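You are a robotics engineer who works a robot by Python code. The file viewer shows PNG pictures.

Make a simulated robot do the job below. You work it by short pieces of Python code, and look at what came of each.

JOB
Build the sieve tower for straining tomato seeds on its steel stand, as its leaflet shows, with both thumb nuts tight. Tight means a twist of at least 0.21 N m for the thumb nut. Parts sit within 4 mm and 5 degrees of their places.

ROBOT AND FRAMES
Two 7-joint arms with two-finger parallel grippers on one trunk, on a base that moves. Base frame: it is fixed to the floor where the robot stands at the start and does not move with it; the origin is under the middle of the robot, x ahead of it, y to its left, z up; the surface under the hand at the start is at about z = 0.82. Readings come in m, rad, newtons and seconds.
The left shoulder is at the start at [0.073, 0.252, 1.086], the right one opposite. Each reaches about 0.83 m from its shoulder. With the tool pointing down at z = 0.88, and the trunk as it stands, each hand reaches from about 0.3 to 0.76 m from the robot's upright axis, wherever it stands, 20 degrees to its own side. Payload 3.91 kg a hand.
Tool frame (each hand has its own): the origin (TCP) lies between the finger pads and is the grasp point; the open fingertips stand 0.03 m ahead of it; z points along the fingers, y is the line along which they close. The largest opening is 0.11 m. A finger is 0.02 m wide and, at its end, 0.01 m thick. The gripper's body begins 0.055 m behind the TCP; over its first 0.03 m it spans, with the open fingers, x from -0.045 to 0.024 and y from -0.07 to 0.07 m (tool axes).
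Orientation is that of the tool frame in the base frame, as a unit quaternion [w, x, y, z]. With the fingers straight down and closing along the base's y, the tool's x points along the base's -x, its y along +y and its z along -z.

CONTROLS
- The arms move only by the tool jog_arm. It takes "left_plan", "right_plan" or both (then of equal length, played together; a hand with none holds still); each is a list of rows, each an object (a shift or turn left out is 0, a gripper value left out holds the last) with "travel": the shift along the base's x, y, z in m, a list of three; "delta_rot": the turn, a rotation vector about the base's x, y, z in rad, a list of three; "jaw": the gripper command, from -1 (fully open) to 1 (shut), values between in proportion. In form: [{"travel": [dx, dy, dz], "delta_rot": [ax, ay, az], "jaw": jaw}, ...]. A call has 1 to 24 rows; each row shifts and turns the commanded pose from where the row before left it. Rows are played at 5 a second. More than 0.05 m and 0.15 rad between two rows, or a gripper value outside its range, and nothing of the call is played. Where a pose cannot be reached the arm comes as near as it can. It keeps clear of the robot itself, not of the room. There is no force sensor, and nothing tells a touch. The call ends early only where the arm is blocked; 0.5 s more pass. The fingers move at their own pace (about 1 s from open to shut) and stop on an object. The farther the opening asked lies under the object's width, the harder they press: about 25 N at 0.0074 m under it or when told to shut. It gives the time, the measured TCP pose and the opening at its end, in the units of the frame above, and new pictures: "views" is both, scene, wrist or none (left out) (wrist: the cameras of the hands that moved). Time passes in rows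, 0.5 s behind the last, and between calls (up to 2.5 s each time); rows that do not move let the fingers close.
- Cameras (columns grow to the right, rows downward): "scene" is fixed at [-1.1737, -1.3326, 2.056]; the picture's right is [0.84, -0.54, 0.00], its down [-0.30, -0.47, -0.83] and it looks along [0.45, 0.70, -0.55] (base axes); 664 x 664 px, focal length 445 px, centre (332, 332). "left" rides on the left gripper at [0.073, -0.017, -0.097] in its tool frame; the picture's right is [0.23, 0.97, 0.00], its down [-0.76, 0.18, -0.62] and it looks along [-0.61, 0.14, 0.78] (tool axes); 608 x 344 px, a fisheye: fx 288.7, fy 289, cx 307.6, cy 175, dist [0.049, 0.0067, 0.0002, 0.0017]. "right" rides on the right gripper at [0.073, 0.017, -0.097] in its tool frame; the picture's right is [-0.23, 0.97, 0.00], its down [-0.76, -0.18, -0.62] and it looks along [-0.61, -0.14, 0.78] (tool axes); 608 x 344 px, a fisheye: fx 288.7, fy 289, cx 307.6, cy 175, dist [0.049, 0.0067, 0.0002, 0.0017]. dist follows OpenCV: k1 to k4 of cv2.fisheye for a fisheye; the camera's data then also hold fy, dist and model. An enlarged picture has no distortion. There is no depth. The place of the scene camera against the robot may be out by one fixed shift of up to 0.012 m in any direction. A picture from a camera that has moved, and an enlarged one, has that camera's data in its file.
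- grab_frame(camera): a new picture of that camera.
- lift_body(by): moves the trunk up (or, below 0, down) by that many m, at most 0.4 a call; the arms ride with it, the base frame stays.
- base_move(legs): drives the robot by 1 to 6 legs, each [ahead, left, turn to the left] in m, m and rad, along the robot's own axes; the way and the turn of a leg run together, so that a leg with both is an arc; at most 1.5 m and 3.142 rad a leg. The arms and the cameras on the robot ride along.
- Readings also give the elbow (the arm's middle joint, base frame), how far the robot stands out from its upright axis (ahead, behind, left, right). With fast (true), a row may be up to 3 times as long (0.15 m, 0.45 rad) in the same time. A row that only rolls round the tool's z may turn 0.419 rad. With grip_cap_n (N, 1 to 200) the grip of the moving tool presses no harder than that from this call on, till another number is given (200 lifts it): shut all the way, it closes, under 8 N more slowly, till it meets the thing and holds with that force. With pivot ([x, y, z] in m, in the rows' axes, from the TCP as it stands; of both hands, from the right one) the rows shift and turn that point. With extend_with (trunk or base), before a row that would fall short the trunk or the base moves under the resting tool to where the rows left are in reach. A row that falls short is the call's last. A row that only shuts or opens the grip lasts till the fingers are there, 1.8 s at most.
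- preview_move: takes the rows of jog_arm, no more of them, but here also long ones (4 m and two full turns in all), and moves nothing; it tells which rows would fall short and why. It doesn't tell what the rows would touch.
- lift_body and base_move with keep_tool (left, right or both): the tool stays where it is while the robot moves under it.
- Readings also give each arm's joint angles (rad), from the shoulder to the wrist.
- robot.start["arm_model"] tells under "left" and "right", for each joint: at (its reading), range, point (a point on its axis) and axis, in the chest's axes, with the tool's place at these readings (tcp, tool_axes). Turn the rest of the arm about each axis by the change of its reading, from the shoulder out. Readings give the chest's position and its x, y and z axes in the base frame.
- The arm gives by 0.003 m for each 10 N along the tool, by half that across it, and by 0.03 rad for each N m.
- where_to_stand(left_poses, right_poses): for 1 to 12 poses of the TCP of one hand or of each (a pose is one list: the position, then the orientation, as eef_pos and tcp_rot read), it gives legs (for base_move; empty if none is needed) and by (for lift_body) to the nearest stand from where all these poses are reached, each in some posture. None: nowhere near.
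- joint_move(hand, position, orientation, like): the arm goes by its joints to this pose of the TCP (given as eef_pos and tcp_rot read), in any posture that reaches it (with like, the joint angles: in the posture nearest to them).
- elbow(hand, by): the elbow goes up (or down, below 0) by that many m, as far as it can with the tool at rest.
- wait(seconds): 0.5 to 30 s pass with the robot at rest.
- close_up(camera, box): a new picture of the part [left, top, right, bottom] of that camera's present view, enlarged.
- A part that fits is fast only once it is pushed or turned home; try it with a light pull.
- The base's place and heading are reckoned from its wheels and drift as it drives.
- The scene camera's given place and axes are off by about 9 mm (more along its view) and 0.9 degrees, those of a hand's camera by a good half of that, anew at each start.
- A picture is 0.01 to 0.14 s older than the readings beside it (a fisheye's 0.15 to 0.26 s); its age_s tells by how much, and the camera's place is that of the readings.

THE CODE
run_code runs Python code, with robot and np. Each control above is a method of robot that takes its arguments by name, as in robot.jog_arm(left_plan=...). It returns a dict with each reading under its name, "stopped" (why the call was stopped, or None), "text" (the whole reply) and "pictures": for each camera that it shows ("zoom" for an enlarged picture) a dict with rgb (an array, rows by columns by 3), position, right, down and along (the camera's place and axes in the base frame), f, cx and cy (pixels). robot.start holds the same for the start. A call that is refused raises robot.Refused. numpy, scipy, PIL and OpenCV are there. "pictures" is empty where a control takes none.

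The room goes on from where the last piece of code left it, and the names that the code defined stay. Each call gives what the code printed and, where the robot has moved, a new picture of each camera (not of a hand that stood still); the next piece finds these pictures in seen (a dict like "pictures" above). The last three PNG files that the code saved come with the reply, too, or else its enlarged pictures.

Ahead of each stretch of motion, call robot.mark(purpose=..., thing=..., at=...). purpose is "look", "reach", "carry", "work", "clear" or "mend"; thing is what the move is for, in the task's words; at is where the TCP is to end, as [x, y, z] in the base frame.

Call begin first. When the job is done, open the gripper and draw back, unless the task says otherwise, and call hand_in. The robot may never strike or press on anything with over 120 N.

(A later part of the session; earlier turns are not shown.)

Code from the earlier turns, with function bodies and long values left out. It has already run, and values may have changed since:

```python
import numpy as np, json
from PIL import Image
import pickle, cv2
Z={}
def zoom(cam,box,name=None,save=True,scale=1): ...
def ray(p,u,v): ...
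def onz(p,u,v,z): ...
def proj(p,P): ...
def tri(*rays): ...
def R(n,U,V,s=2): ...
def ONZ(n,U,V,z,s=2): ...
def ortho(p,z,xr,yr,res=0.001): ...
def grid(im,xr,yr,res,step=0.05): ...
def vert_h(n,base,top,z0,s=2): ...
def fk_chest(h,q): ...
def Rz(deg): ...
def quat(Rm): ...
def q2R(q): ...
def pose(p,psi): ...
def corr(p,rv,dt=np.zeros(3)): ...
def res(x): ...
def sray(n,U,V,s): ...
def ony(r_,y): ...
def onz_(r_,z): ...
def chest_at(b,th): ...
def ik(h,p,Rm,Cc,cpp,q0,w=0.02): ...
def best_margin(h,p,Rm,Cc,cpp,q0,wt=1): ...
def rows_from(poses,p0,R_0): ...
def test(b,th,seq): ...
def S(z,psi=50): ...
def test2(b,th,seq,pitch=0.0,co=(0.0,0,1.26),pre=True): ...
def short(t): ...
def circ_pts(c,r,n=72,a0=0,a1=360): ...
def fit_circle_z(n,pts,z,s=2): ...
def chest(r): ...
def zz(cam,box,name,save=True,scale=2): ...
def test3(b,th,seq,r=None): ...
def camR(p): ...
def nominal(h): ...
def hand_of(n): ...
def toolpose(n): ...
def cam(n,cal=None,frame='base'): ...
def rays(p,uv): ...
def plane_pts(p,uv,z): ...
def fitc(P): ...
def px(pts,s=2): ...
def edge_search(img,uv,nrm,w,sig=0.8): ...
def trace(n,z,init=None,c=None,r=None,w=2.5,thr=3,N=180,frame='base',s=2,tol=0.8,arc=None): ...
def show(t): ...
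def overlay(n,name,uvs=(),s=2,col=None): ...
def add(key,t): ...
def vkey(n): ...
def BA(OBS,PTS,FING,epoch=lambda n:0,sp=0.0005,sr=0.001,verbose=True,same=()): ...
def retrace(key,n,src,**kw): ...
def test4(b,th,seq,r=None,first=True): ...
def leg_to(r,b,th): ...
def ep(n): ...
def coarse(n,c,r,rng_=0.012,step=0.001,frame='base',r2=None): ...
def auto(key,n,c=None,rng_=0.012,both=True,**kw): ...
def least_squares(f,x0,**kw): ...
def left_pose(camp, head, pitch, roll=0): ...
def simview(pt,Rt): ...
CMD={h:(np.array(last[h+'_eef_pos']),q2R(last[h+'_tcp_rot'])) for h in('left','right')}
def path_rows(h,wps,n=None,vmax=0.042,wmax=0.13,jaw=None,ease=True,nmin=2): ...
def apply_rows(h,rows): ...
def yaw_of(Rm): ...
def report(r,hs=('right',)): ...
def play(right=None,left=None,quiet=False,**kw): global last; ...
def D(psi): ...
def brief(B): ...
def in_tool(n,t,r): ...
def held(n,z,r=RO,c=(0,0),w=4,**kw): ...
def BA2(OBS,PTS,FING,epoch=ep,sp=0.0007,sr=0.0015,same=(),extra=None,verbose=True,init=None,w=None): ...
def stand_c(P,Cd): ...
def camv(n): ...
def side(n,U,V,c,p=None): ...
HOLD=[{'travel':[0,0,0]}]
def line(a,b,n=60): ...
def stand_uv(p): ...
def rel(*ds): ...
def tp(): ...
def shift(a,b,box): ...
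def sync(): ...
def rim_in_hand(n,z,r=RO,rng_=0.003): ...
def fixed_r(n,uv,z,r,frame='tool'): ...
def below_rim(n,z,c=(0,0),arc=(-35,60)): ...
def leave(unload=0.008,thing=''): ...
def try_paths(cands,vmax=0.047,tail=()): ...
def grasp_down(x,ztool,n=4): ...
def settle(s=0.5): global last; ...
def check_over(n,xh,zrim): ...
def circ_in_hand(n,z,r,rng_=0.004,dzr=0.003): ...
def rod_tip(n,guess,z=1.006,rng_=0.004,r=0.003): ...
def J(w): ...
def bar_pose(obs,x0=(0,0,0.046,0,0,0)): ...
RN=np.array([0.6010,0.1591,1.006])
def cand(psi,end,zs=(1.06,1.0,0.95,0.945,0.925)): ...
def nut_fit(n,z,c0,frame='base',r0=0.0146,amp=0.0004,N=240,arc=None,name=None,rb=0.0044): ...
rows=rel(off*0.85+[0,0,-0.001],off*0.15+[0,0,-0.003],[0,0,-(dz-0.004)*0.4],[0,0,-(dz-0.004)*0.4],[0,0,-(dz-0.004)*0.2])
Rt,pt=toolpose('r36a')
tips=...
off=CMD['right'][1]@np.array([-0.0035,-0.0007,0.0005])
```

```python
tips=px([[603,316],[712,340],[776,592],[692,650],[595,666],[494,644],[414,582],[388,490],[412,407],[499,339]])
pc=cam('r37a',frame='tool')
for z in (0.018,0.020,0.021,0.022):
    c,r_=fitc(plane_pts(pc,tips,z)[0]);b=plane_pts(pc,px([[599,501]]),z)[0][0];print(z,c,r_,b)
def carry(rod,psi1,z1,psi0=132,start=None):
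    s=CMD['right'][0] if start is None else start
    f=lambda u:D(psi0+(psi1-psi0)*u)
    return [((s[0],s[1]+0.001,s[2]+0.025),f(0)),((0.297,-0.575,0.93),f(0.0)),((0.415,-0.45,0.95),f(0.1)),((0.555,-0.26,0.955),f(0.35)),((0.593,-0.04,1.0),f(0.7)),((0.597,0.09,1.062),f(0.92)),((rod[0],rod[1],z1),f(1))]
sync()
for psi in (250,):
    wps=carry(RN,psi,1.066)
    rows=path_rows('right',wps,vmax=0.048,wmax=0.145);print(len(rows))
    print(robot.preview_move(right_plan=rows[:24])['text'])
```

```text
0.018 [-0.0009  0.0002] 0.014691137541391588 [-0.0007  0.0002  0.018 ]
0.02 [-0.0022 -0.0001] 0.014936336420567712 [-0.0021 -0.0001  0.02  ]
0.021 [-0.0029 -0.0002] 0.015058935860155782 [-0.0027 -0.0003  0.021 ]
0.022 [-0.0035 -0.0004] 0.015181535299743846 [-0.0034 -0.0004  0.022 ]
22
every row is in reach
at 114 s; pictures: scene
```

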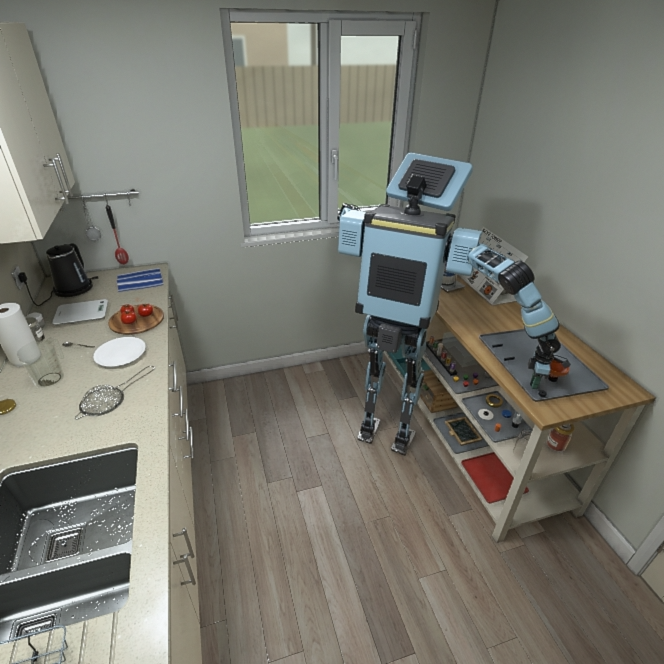

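```python
p=robot.close_up(camera='scene',box=[440,210,560,330])['pictures']['zoom'];Z['s40']=p
im=cv2.resize(np.ascontiguousarray(p['rgb']),None,fx=2,fy=2,interpolation=cv2.INTER_CUBIC);Image.fromarray(im).save('s40.png');print(im.shape)
print([k for k in Z.keys()])
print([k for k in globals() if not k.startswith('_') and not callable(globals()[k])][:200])
```

```text
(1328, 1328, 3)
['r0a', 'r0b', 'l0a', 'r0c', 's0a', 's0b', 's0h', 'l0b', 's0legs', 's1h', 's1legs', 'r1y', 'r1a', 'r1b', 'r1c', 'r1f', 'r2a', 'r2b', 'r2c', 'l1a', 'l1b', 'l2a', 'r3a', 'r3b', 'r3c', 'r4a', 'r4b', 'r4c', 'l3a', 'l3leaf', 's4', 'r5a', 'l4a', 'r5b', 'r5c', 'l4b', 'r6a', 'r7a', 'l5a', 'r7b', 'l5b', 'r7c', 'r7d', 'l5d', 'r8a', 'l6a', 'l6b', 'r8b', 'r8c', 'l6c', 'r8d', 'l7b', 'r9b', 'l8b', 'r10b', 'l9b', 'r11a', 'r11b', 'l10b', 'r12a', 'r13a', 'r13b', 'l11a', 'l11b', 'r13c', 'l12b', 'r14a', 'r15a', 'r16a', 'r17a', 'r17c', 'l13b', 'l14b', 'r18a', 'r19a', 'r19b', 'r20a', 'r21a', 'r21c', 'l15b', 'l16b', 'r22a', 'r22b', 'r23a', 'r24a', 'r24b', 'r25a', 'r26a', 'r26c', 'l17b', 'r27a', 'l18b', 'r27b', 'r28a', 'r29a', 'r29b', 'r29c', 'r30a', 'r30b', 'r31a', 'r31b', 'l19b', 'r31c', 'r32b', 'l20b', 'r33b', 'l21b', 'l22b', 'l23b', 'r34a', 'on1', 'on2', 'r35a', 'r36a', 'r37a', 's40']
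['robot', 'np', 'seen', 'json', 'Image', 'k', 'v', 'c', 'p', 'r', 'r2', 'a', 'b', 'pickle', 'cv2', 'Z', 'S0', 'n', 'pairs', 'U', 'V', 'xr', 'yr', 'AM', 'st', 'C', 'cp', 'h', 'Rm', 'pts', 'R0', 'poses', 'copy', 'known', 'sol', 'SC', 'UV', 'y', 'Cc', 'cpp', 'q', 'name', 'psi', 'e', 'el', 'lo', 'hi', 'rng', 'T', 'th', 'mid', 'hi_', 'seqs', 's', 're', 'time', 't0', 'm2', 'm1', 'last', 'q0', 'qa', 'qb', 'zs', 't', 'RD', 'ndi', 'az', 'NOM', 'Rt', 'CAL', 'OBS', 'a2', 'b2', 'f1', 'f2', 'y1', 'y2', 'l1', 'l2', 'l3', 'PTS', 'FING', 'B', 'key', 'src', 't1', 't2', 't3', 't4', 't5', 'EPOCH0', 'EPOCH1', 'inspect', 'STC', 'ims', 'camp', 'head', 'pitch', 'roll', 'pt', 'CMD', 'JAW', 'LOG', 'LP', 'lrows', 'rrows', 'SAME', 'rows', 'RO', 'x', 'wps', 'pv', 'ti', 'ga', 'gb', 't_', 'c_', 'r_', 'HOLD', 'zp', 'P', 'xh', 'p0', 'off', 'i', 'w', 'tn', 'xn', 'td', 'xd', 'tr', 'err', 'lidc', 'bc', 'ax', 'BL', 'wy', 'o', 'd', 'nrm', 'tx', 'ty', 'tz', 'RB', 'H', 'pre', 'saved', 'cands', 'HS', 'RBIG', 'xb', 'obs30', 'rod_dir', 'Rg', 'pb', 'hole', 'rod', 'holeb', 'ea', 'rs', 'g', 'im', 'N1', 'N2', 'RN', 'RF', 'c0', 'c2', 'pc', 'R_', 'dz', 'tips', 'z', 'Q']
at 114 s; pictures: s40.png
```

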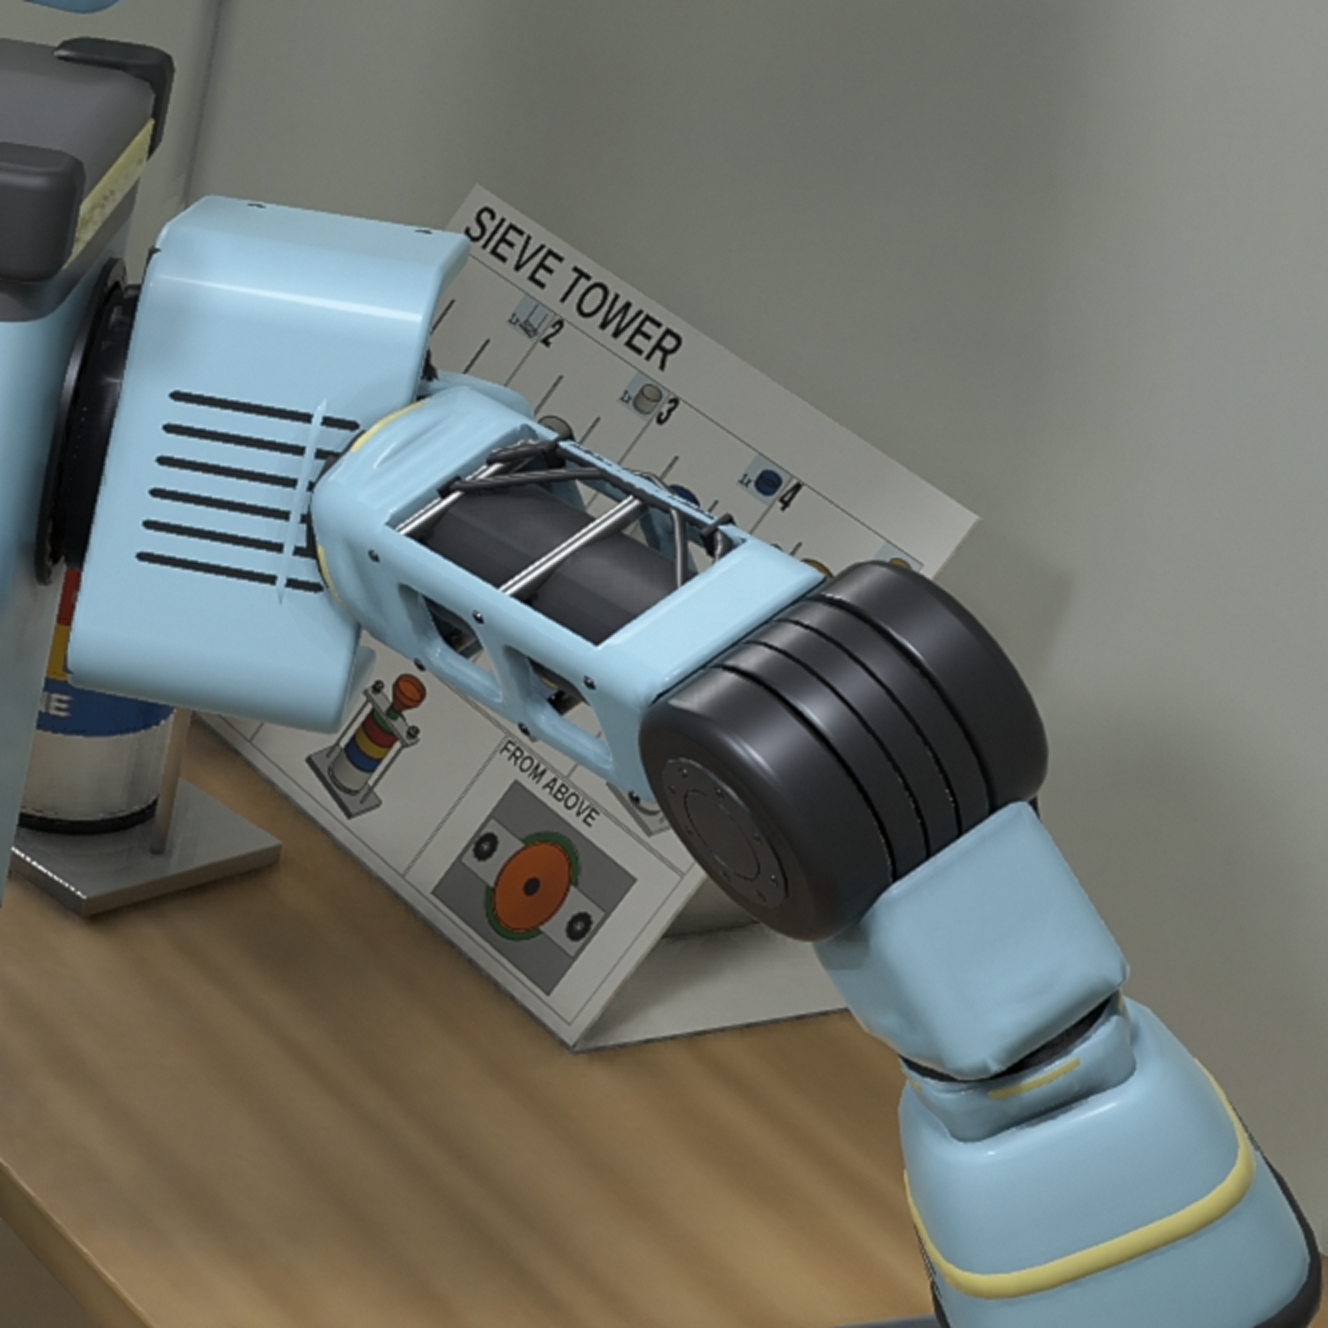

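```python
b0=plane_pts(p,px([[576,1049],[200,718]]),0.82)[0];print(b0)
e=b0[1]-b0[0];e/=np.linalg.norm(e)
o,d=ray(p,*px([979,517]));t=((b0[0]-o)@e)/(d@e);top=o+d*t;print(top,np.degrees(np.arctan2(np.linalg.norm((top-b0[0])[:2]),top[2]-0.82)))
```

```text
[[ 0.7203 -0.0141  0.82  ]
 [ 0.8352  0.352   0.82  ]]
[ 0.8693 -0.0609  1.0887] 30.162482320773066
at 114 s; pictures: none, as the robot has not moved
```

```python
NH=np.array([-0.0024,-0.0001,0.0205])
tg=RN-D(248)@np.array([NH[0],NH[1],0])
wps=carry(tg,248,1.070)
rows=path_rows('right',wps,vmax=0.048,wmax=0.145);print(len(rows))
pv=robot.preview_move(right_plan=rows)['text'];print(pv)
if pv.startswith('every'):
    robot.mark(purpose='carry',thing='first thumb nut',at=[float(tg[0]),float(tg[1]),1.04])
    r=play(right=rows+HOLD*(24-len(rows)))
    print(tp()[0])
    zz('right',[220,50,400,230],'r38a');zz('left',[165,125,275,225],'l24b')
```

```text
22
every row is in reach
right t 118.6 pos [0.6002 0.1662 1.0714] yaw -112.2 d(mm) [-1.8  4.9  1.4] drot(mrad) [ 2.  1. -3.] w 0.0289 
   q [1.48, 0.614, -1.244, 1.667, 1.403, -1.777, -2.728] elbow [0.5809, -0.1347, 1.2] chest z 1.2606 stopped None
["right joints allow a turn about the tool's z of: [5.76, -0.175]"]
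[0.6006 0.1633 1.0691]
at 119 s; pictures: scene, right, r38a.png, l24b.png
```

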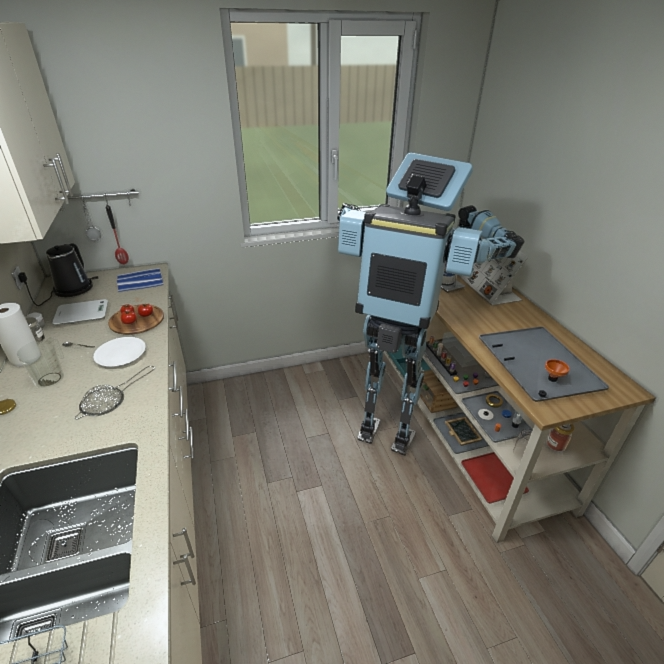

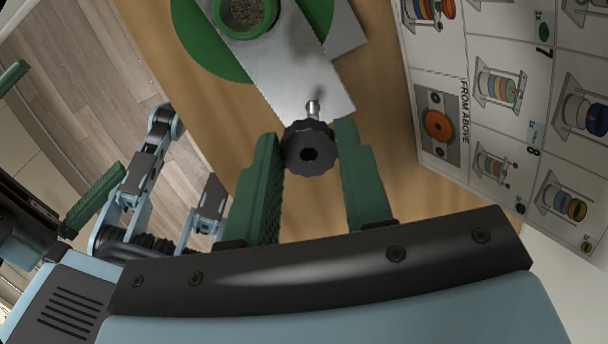

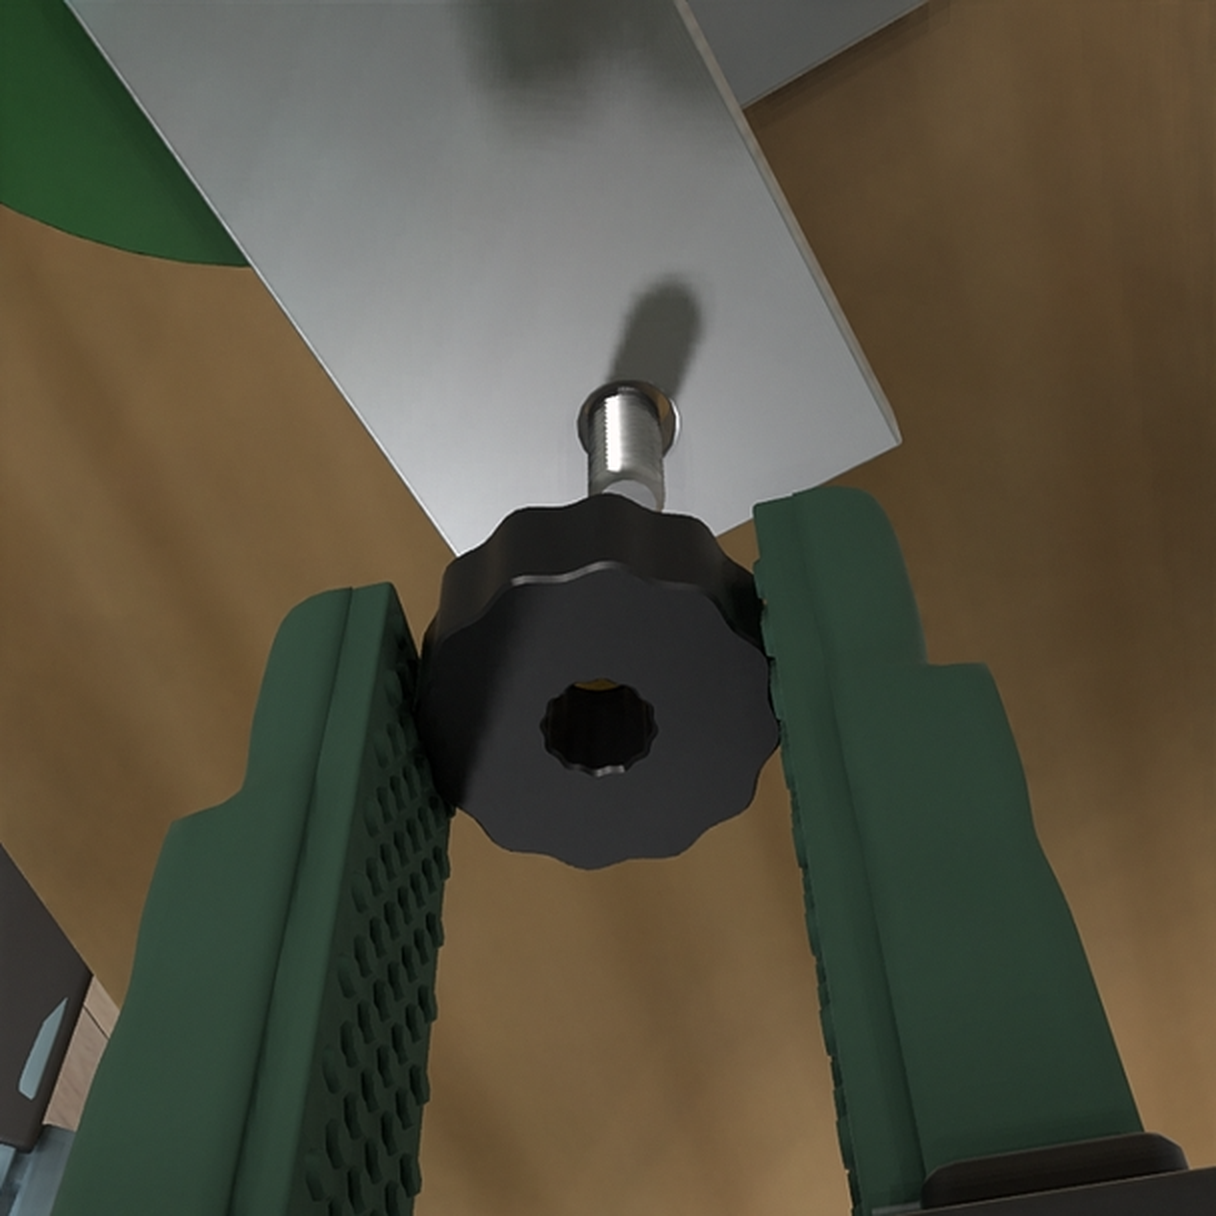

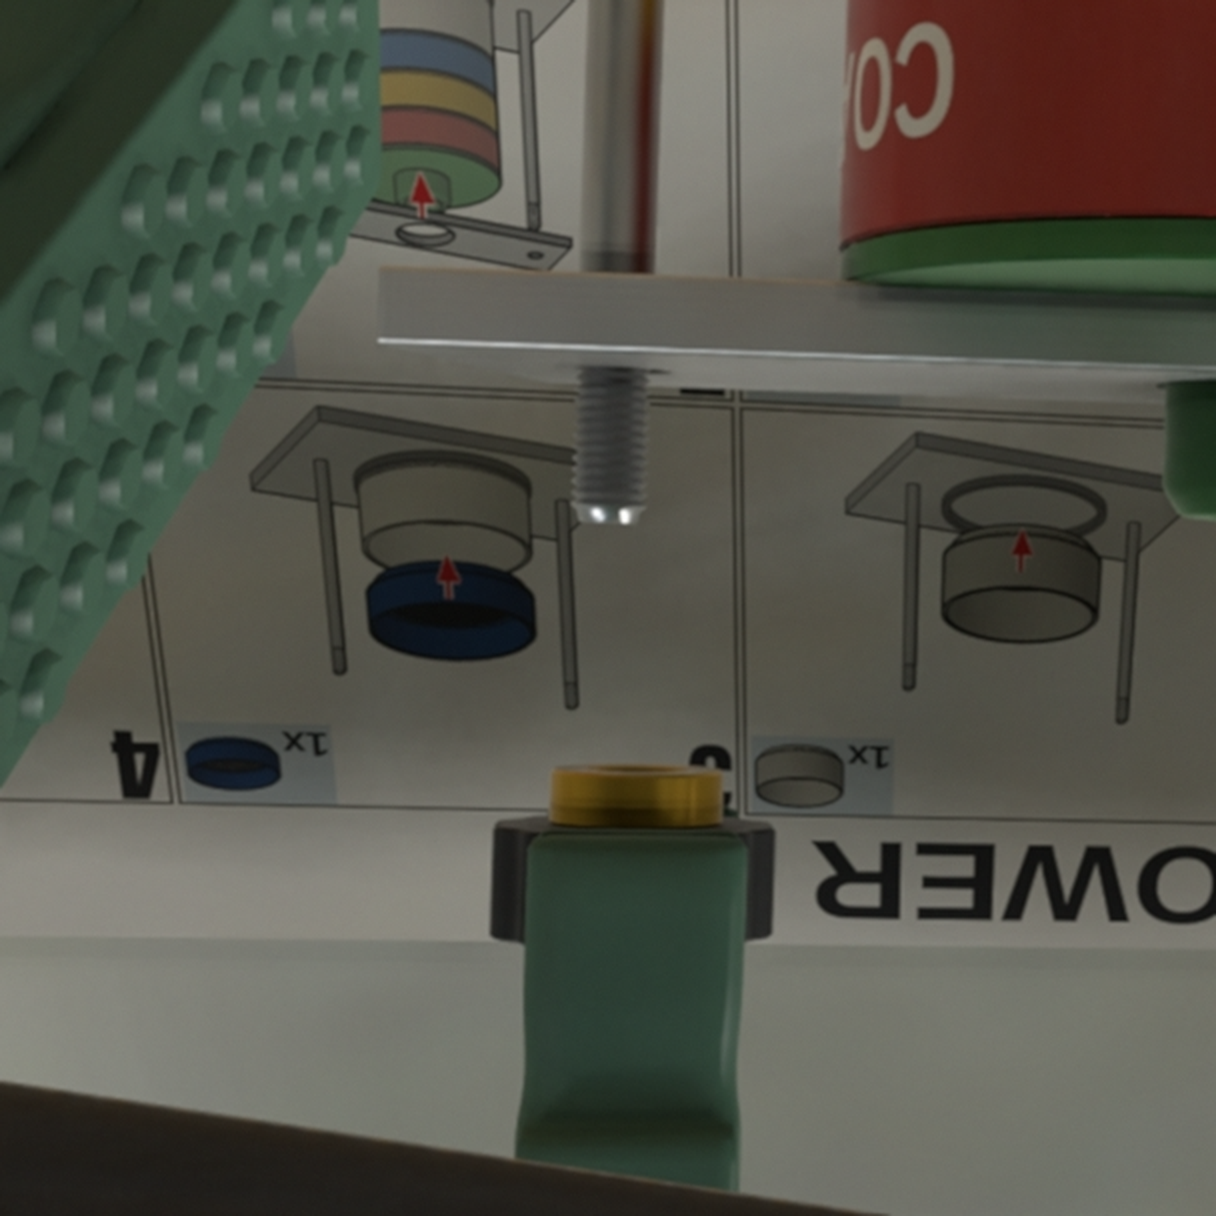

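```python
for nm,(U,V) in dict(rodtip=(610.5,523),rodbase=(614.5,370),rodlow=(624,10),bossbot=(637.5,770),bosstop=(636,822),knobL=(492,880),knobR=(774,880),knobtop=(632,940),fingtip=(637,836),fingL=(526,1000),fingR=(742,1000)).items():
    print(nm,(side('l24b',U,V,RN)*1000).round(1))
Rt,pt=toolpose('r38a');print(pt,yaw_of(Rt))
pc=cam('r38a',frame='tool')
print('nut top',plane_pts(pc,px([[598.5,726]]),0.0175)[0])
pb=cam('r38a')
print('rod tip',plane_pts(pb,px([[626,509]]),1.006)[0],'rod at bar',plane_pts(pb,px([[624.5,423]]),0.990)[0],'hole',plane_pts(pb,px([[629,423]]),0.990)[0])
for P_ in (plane_pts(pb,px([[626,509]]),1.006)[0][0],plane_pts(pb,px([[624.5,423]]),0.990)[0][0]): print(Rt.T@(P_-pt))
print(camv('l24b')['position'])
```

```text
rodtip [   0.9 1007.9]
rodbase [  0.7 991.2]
rodlow [  0.5 951.9]
bossbot [   4.5 1034.8]
bosstop [   4.5 1040.5]
knobL [ -10.1 1046.9]
knobR [  19.4 1046.8]
knobtop [   4.5 1053.4]
fingtip [   4.7 1042. ]
fingL [  -6.2 1059.9]
fingR [  16.4 1060.1]
[0.6006 0.1633 1.0691] -112.19434816857469
nut top [[-0.0002  0.0002  0.0175]]
rod tip [[0.6007 0.1577 1.006 ]] rod at bar [[0.6019 0.1593 0.99  ]] hole [[0.6023 0.159  0.99  ]]
[-0.0052  0.0023  0.0631]
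[-0.0033  0.0029  0.0791]
[0.2988 0.2922 1.0153]
at 119 s; pictures: none, as the robot has not moved
```

```python
p=sync();off=Rt@np.array([-0.0033,0.0026,0]);off[2]=0
AXN=pt+off;print('TCP over rod',AXN)
r=play(right=rel(off*0.6+[0,0,-0.008],off*0.4+[0,0,-0.010],[0,0,-0.0055])+HOLD*2)
zz('right',[220,50,400,230],'r39a');zz('left',[185,135,255,205],'l25b')
Rt,pt=toolpose('r39a');print(pt,pt-AXN)
```

```text
TCP over rod [0.6017 0.1592 1.0691]
right t 119.6 pos [0.6002 0.1602 1.0467] yaw -112.2 d(mm) [-1.5  1.   1.1] drot(mrad) [ 1.  3. -3.] w 0.0289 
   q [1.438, 0.628, -1.26, 1.677, 1.372, -1.738, -2.735] elbow [0.5782, -0.1454, 1.1921] chest z 1.2606 stopped None
["right joints allow a turn about the tool's z of: [5.76, -0.175]"]
[0.5995 0.1589 1.0445] [-0.0022 -0.0003 -0.0247]
at 120 s; pictures: scene, right, r39a.png, l25b.png
```

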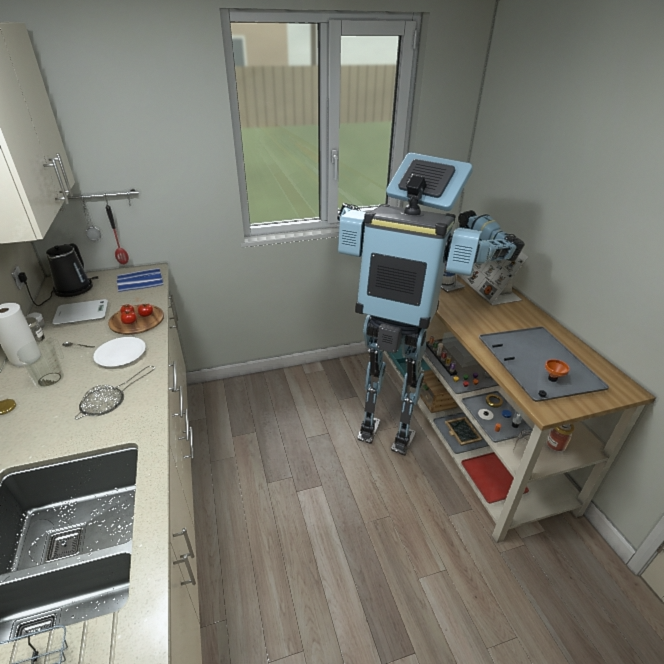

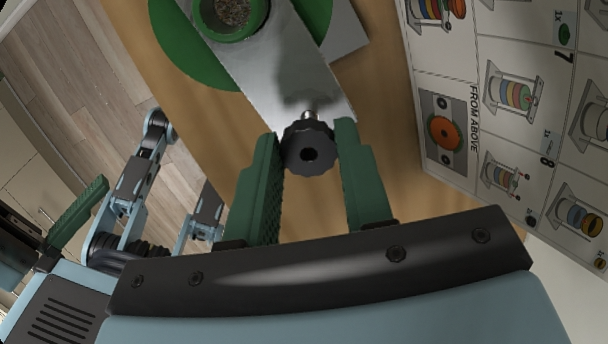

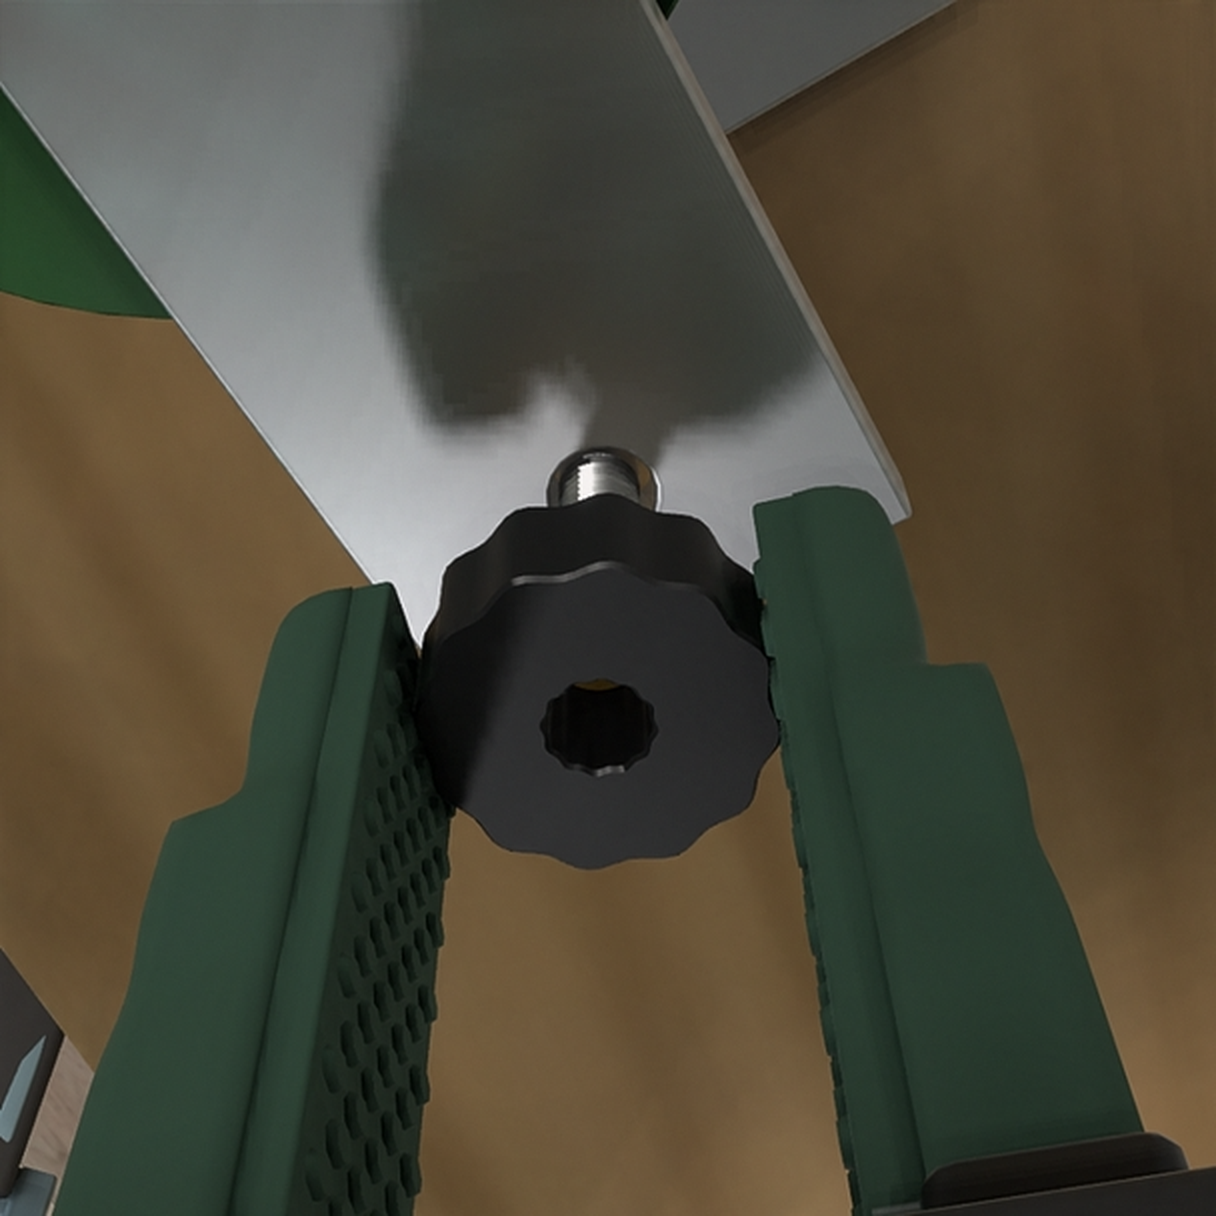

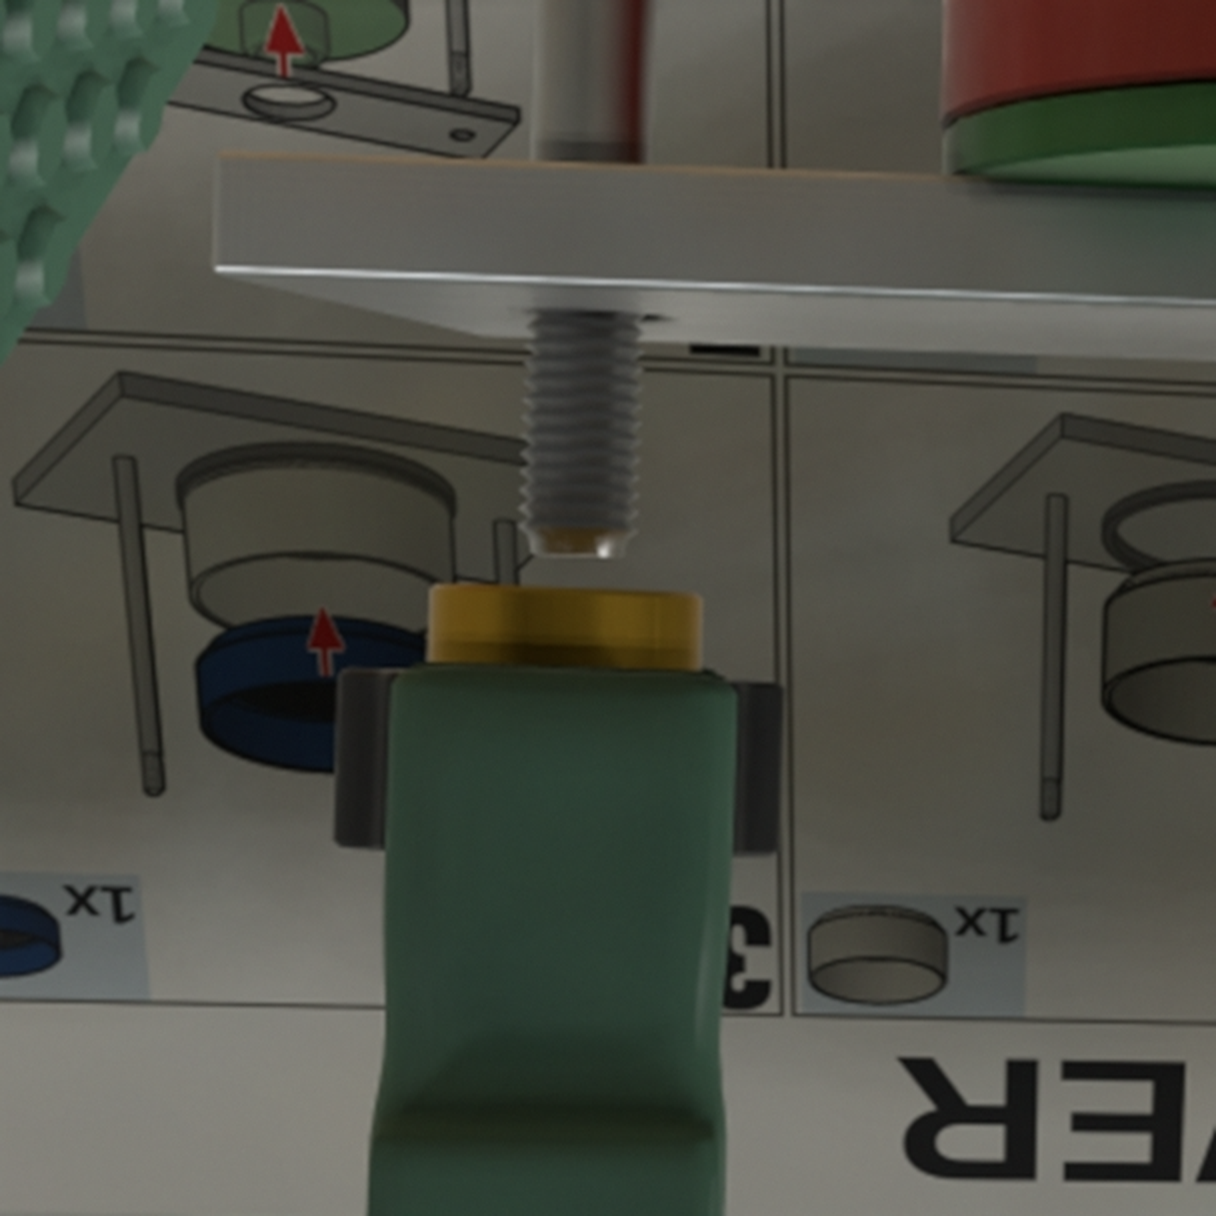

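```python
pb=cam('r39a')
for uv in ([600,497],[604.5,496]):
    P_=plane_pts(pb,px([uv]),0.990)[0][0];print(P_,Rt.T@(P_-pt))
print(Rt[:,2])
for nm,(U,V) in dict(rodtip=(578,556),bossbot=(566.5,588),knobtop=(556,851)).items(): print(nm,(side('l25b',U,V,RN)*1000).round(1))
```

```text
[0.6008 0.1596 0.99  ] [0.001  0.0009 0.0545]
[0.6012 0.1595 0.99  ] [0.0011 0.0014 0.0545]
[-0.0004  0.0026 -1.    ]
rodtip [   1.1 1007.8]
bossbot [   0.4 1010.1]
knobtop [   0.3 1028.3]
at 120 s; pictures: none, as the robot has not moved
```

```python
r=play(right=rel([0.0014,0.0005,-0.001],[0,0,-0.002],[0,0,-0.003])+HOLD*2)
zz('right',[220,50,400,230],'r40a');zz('left',[185,135,255,205],'l26b')
Rt,pt=toolpose('r40a');print(pt,pt-CMD['right'][0],Rt[:,2])
```

```text
right t 120.7 pos [0.6022 0.1617 1.0396] yaw -112.2 d(mm) [-0.9  2.  -0. ] drot(mrad) [ 2.  4. -3.] w 0.0289 
   q [1.429, 0.628, -1.264, 1.669, 1.365, -1.728, -2.744] elbow [0.5788, -0.1447, 1.1866] chest z 1.2606 stopped None
["right joints allow a turn about the tool's z of: [5.76, -0.175]"]
[0.6017 0.1607 1.0404] [-0.0014  0.001   0.0008] [-0.0042  0.0017 -1.    ]
at 121 s; pictures: scene, right, r40a.png, l26b.png
```

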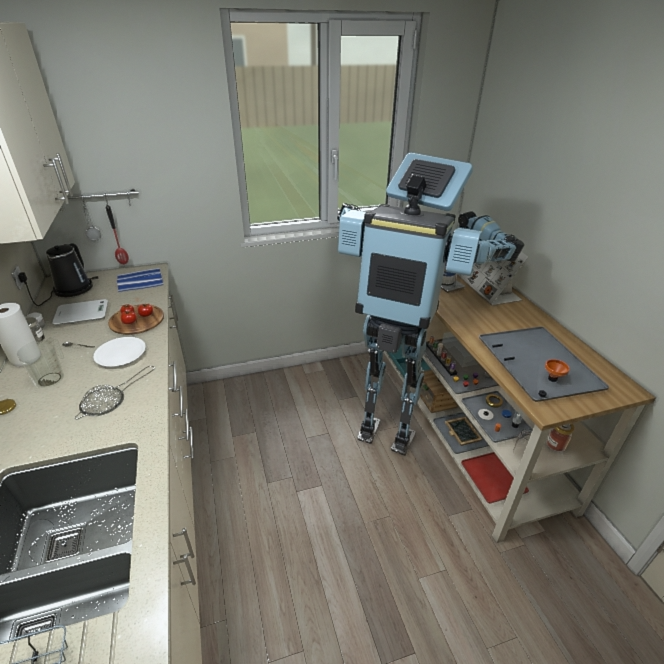

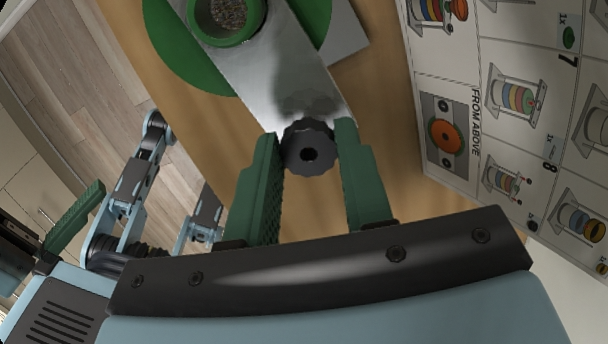

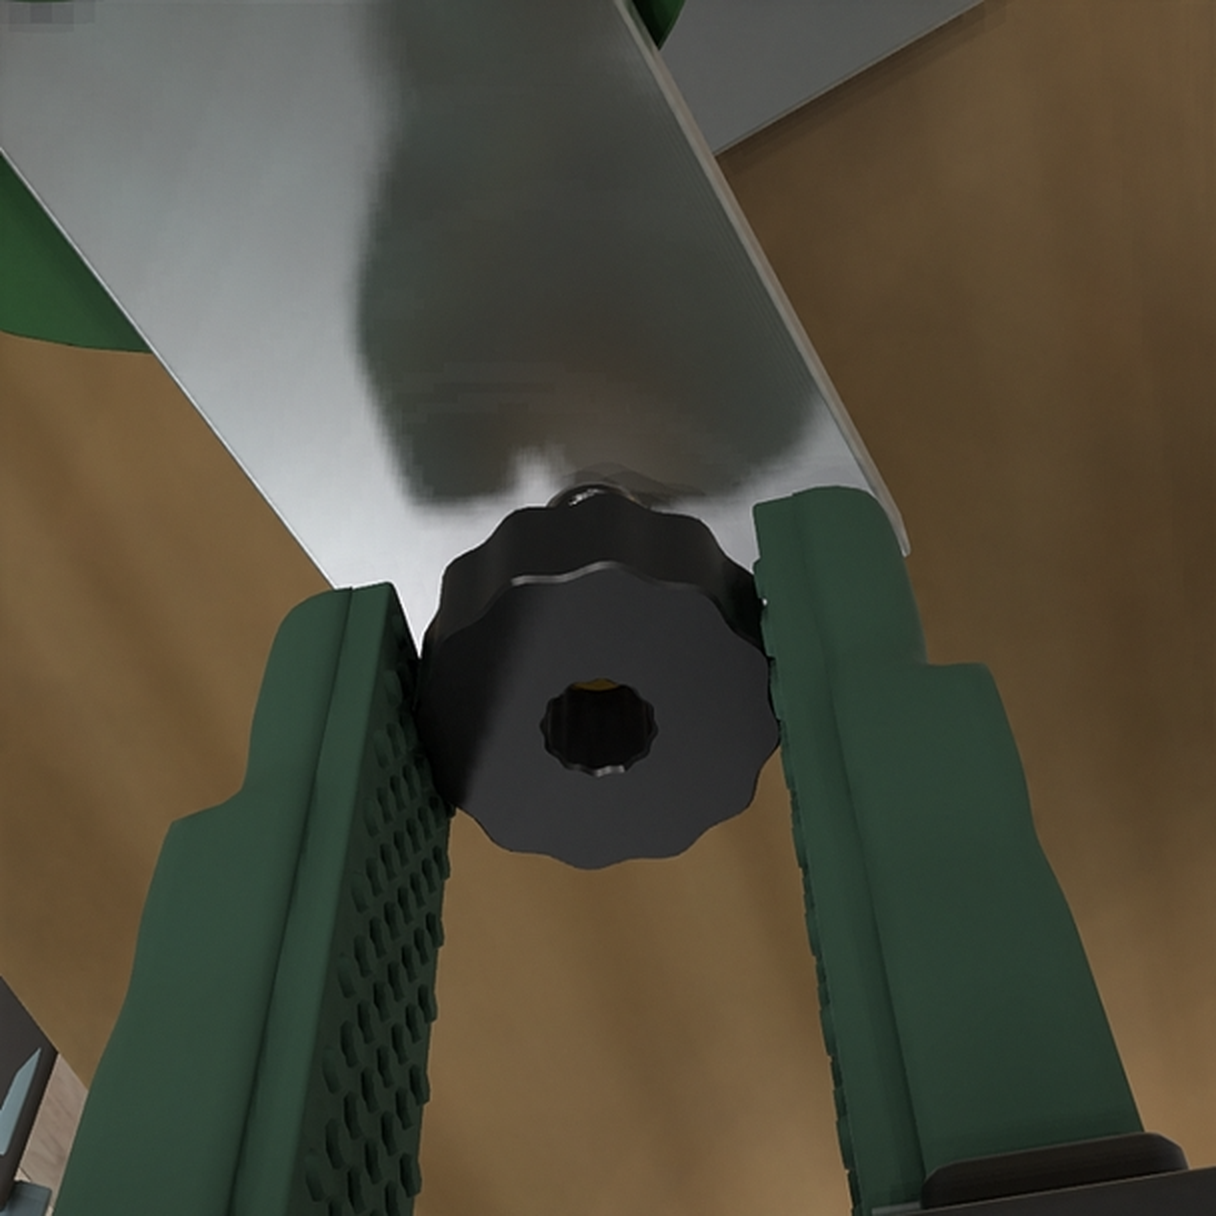

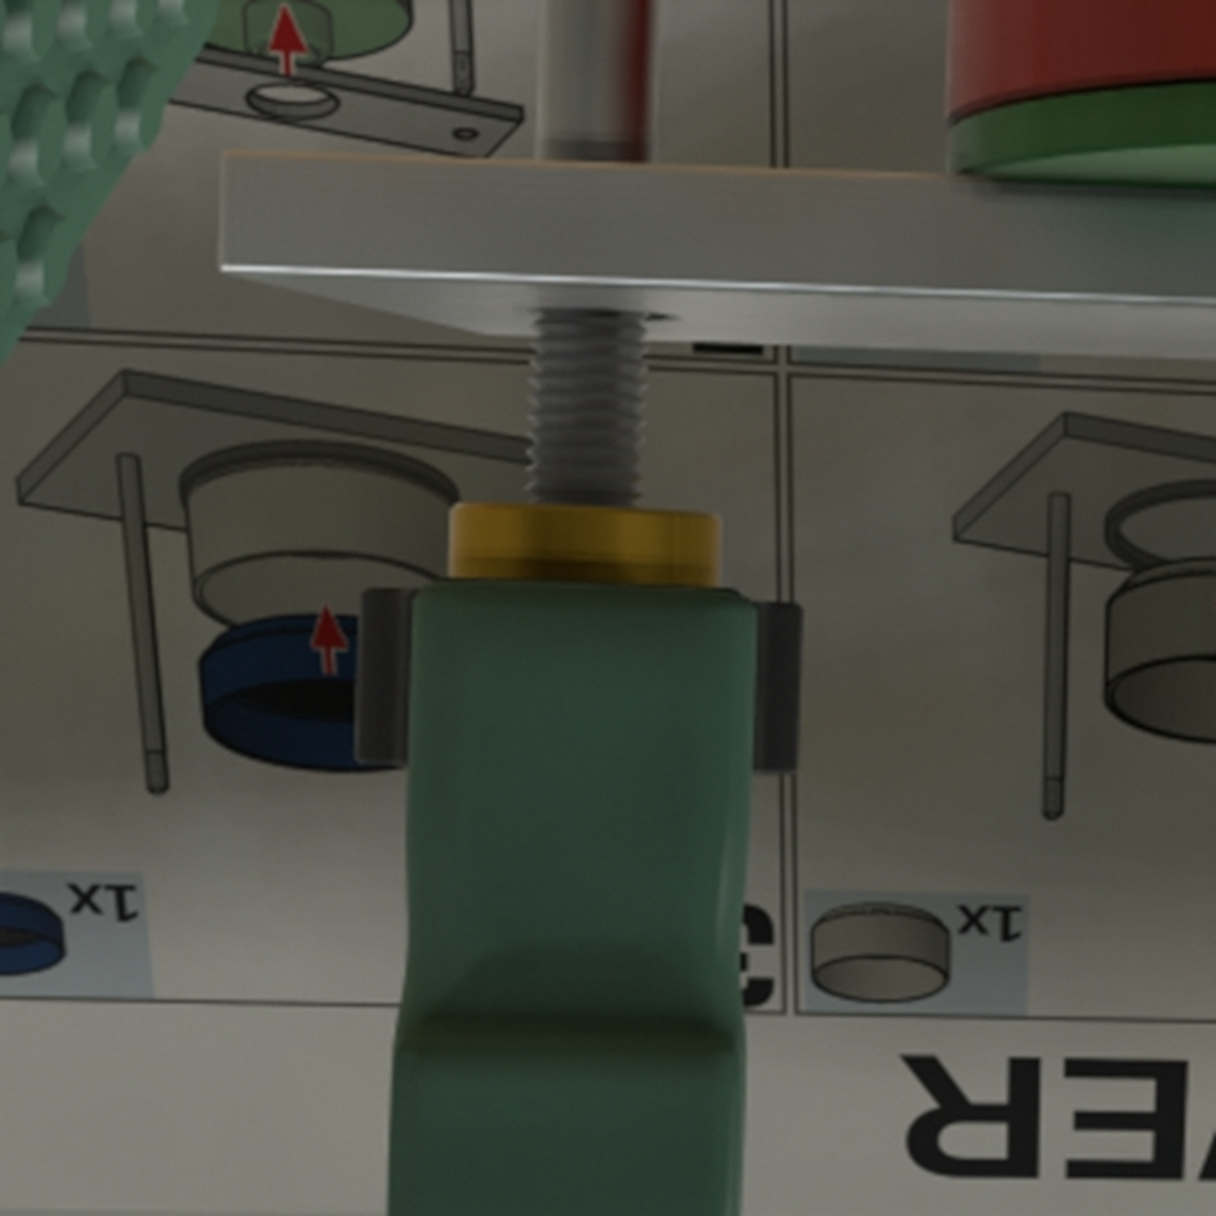

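```python
r=play(right=rel([0,0,-0.002],[0,0,-0.002])+HOLD*2)
zz('left',[185,135,255,205],'l27b')
p,Rt=tp();print(p,p-CMD['right'][0],Rt[:,2])
```

```text
right t 121.6 pos [0.6016 0.1611 1.0363] yaw -112.2 d(mm) [-1.5  1.4  0.7] drot(mrad) [ 5.  3. -3.] w 0.0289 
   q [1.422, 0.63, -1.265, 1.67, 1.36, -1.721, -2.744] elbow [0.5776, -0.1453, 1.1866] chest z 1.2606 stopped None
["right joints allow a turn about the tool's z of: [5.76, -0.175]"]
[0.6027 0.16   1.0357] [-0.0004  0.0003  0.    ] [-0.0033  0.0047 -1.    ]
at 122 s; pictures: scene, right, l27b.png
```

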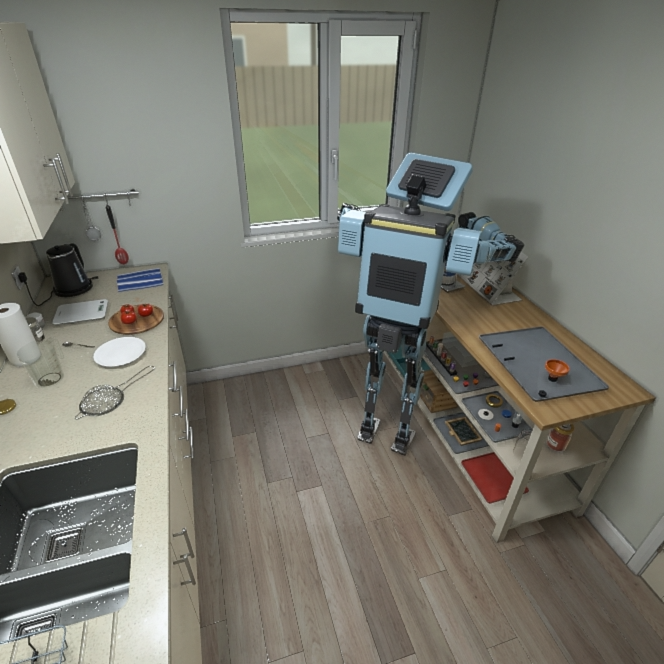

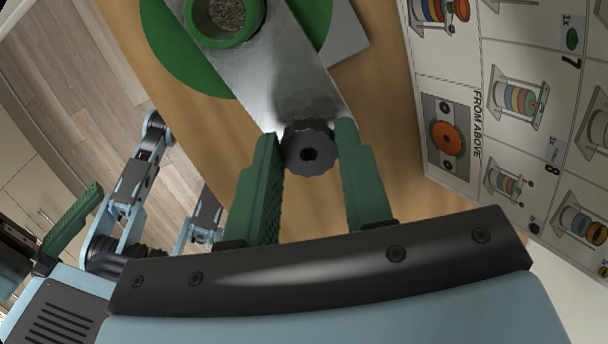

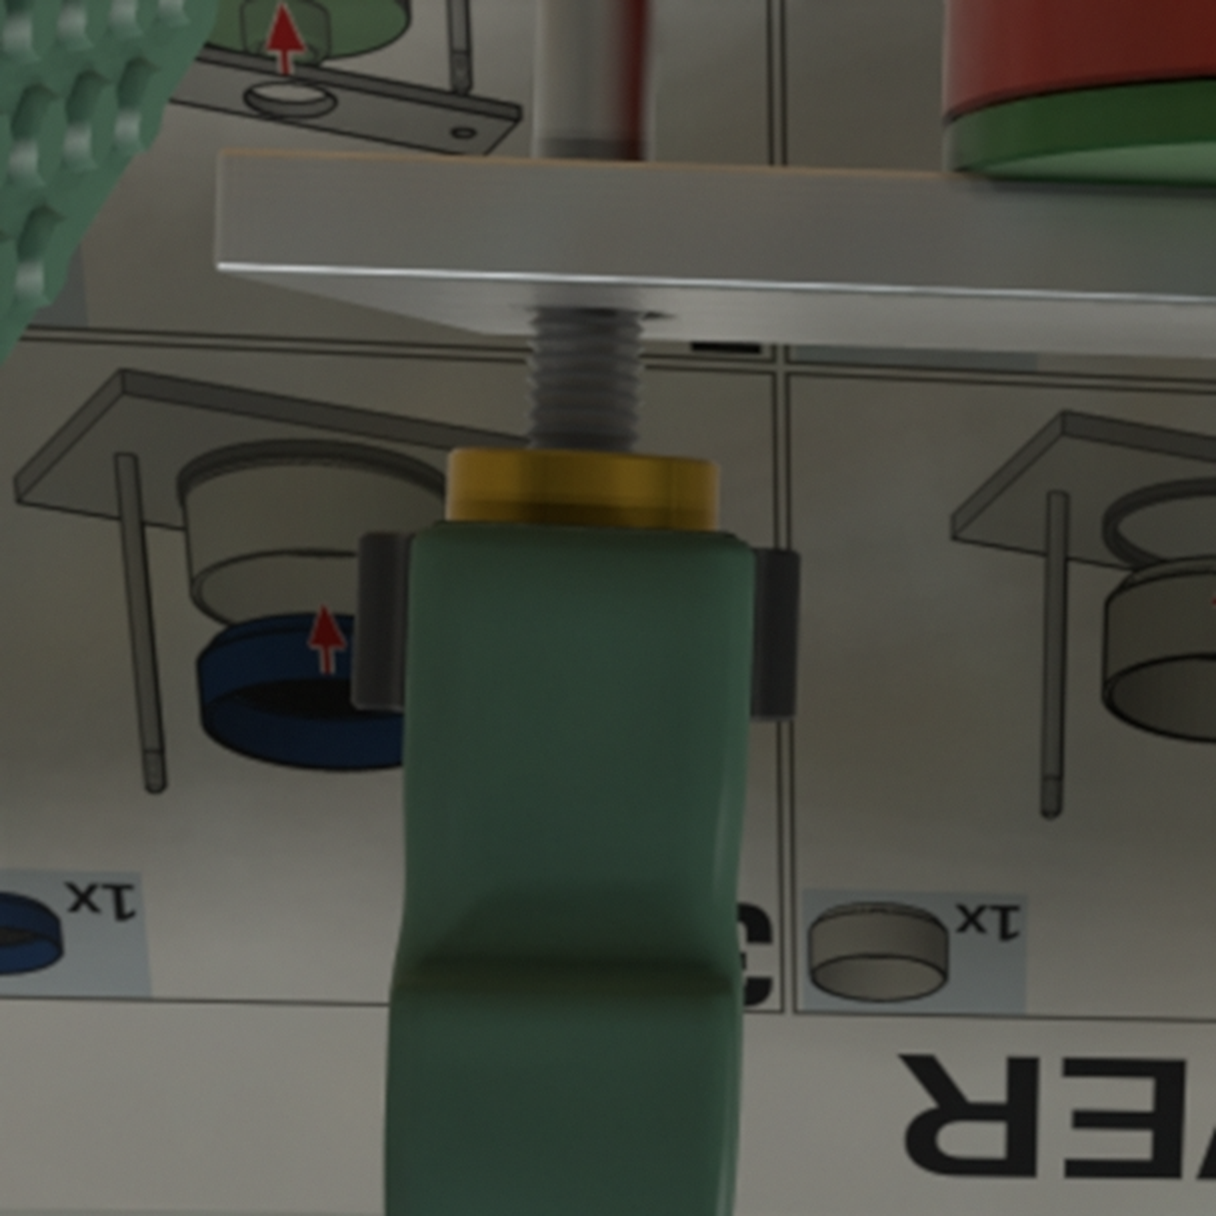

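```python
r=play(right=rel([0,0,-0.0025],[0,0,-0.0025])+HOLD*2)
zz('left',[185,135,255,205],'l28b')
p,Rt=tp();print(p,p-CMD['right'][0],Rt[:,2])
```

```text
right t 122.5 pos [0.6002 0.1623 1.0326] yaw -112.2 d(mm) [-2.9  2.6  2. ] drot(mrad) [ 5.  3. -3.] w 0.0289 
   q [1.415, 0.63, -1.269, 1.67, 1.353, -1.712, -2.744] elbow [0.5768, -0.1457, 1.1831] chest z 1.2606 stopped None
["right joints allow a turn about the tool's z of: [5.76, -0.175]"]
[0.6007 0.1597 1.0315] [-0.0024 -0.0001  0.0009] [-0.0038  0.0023 -1.    ]
at 123 s; pictures: scene, right, l28b.png
```

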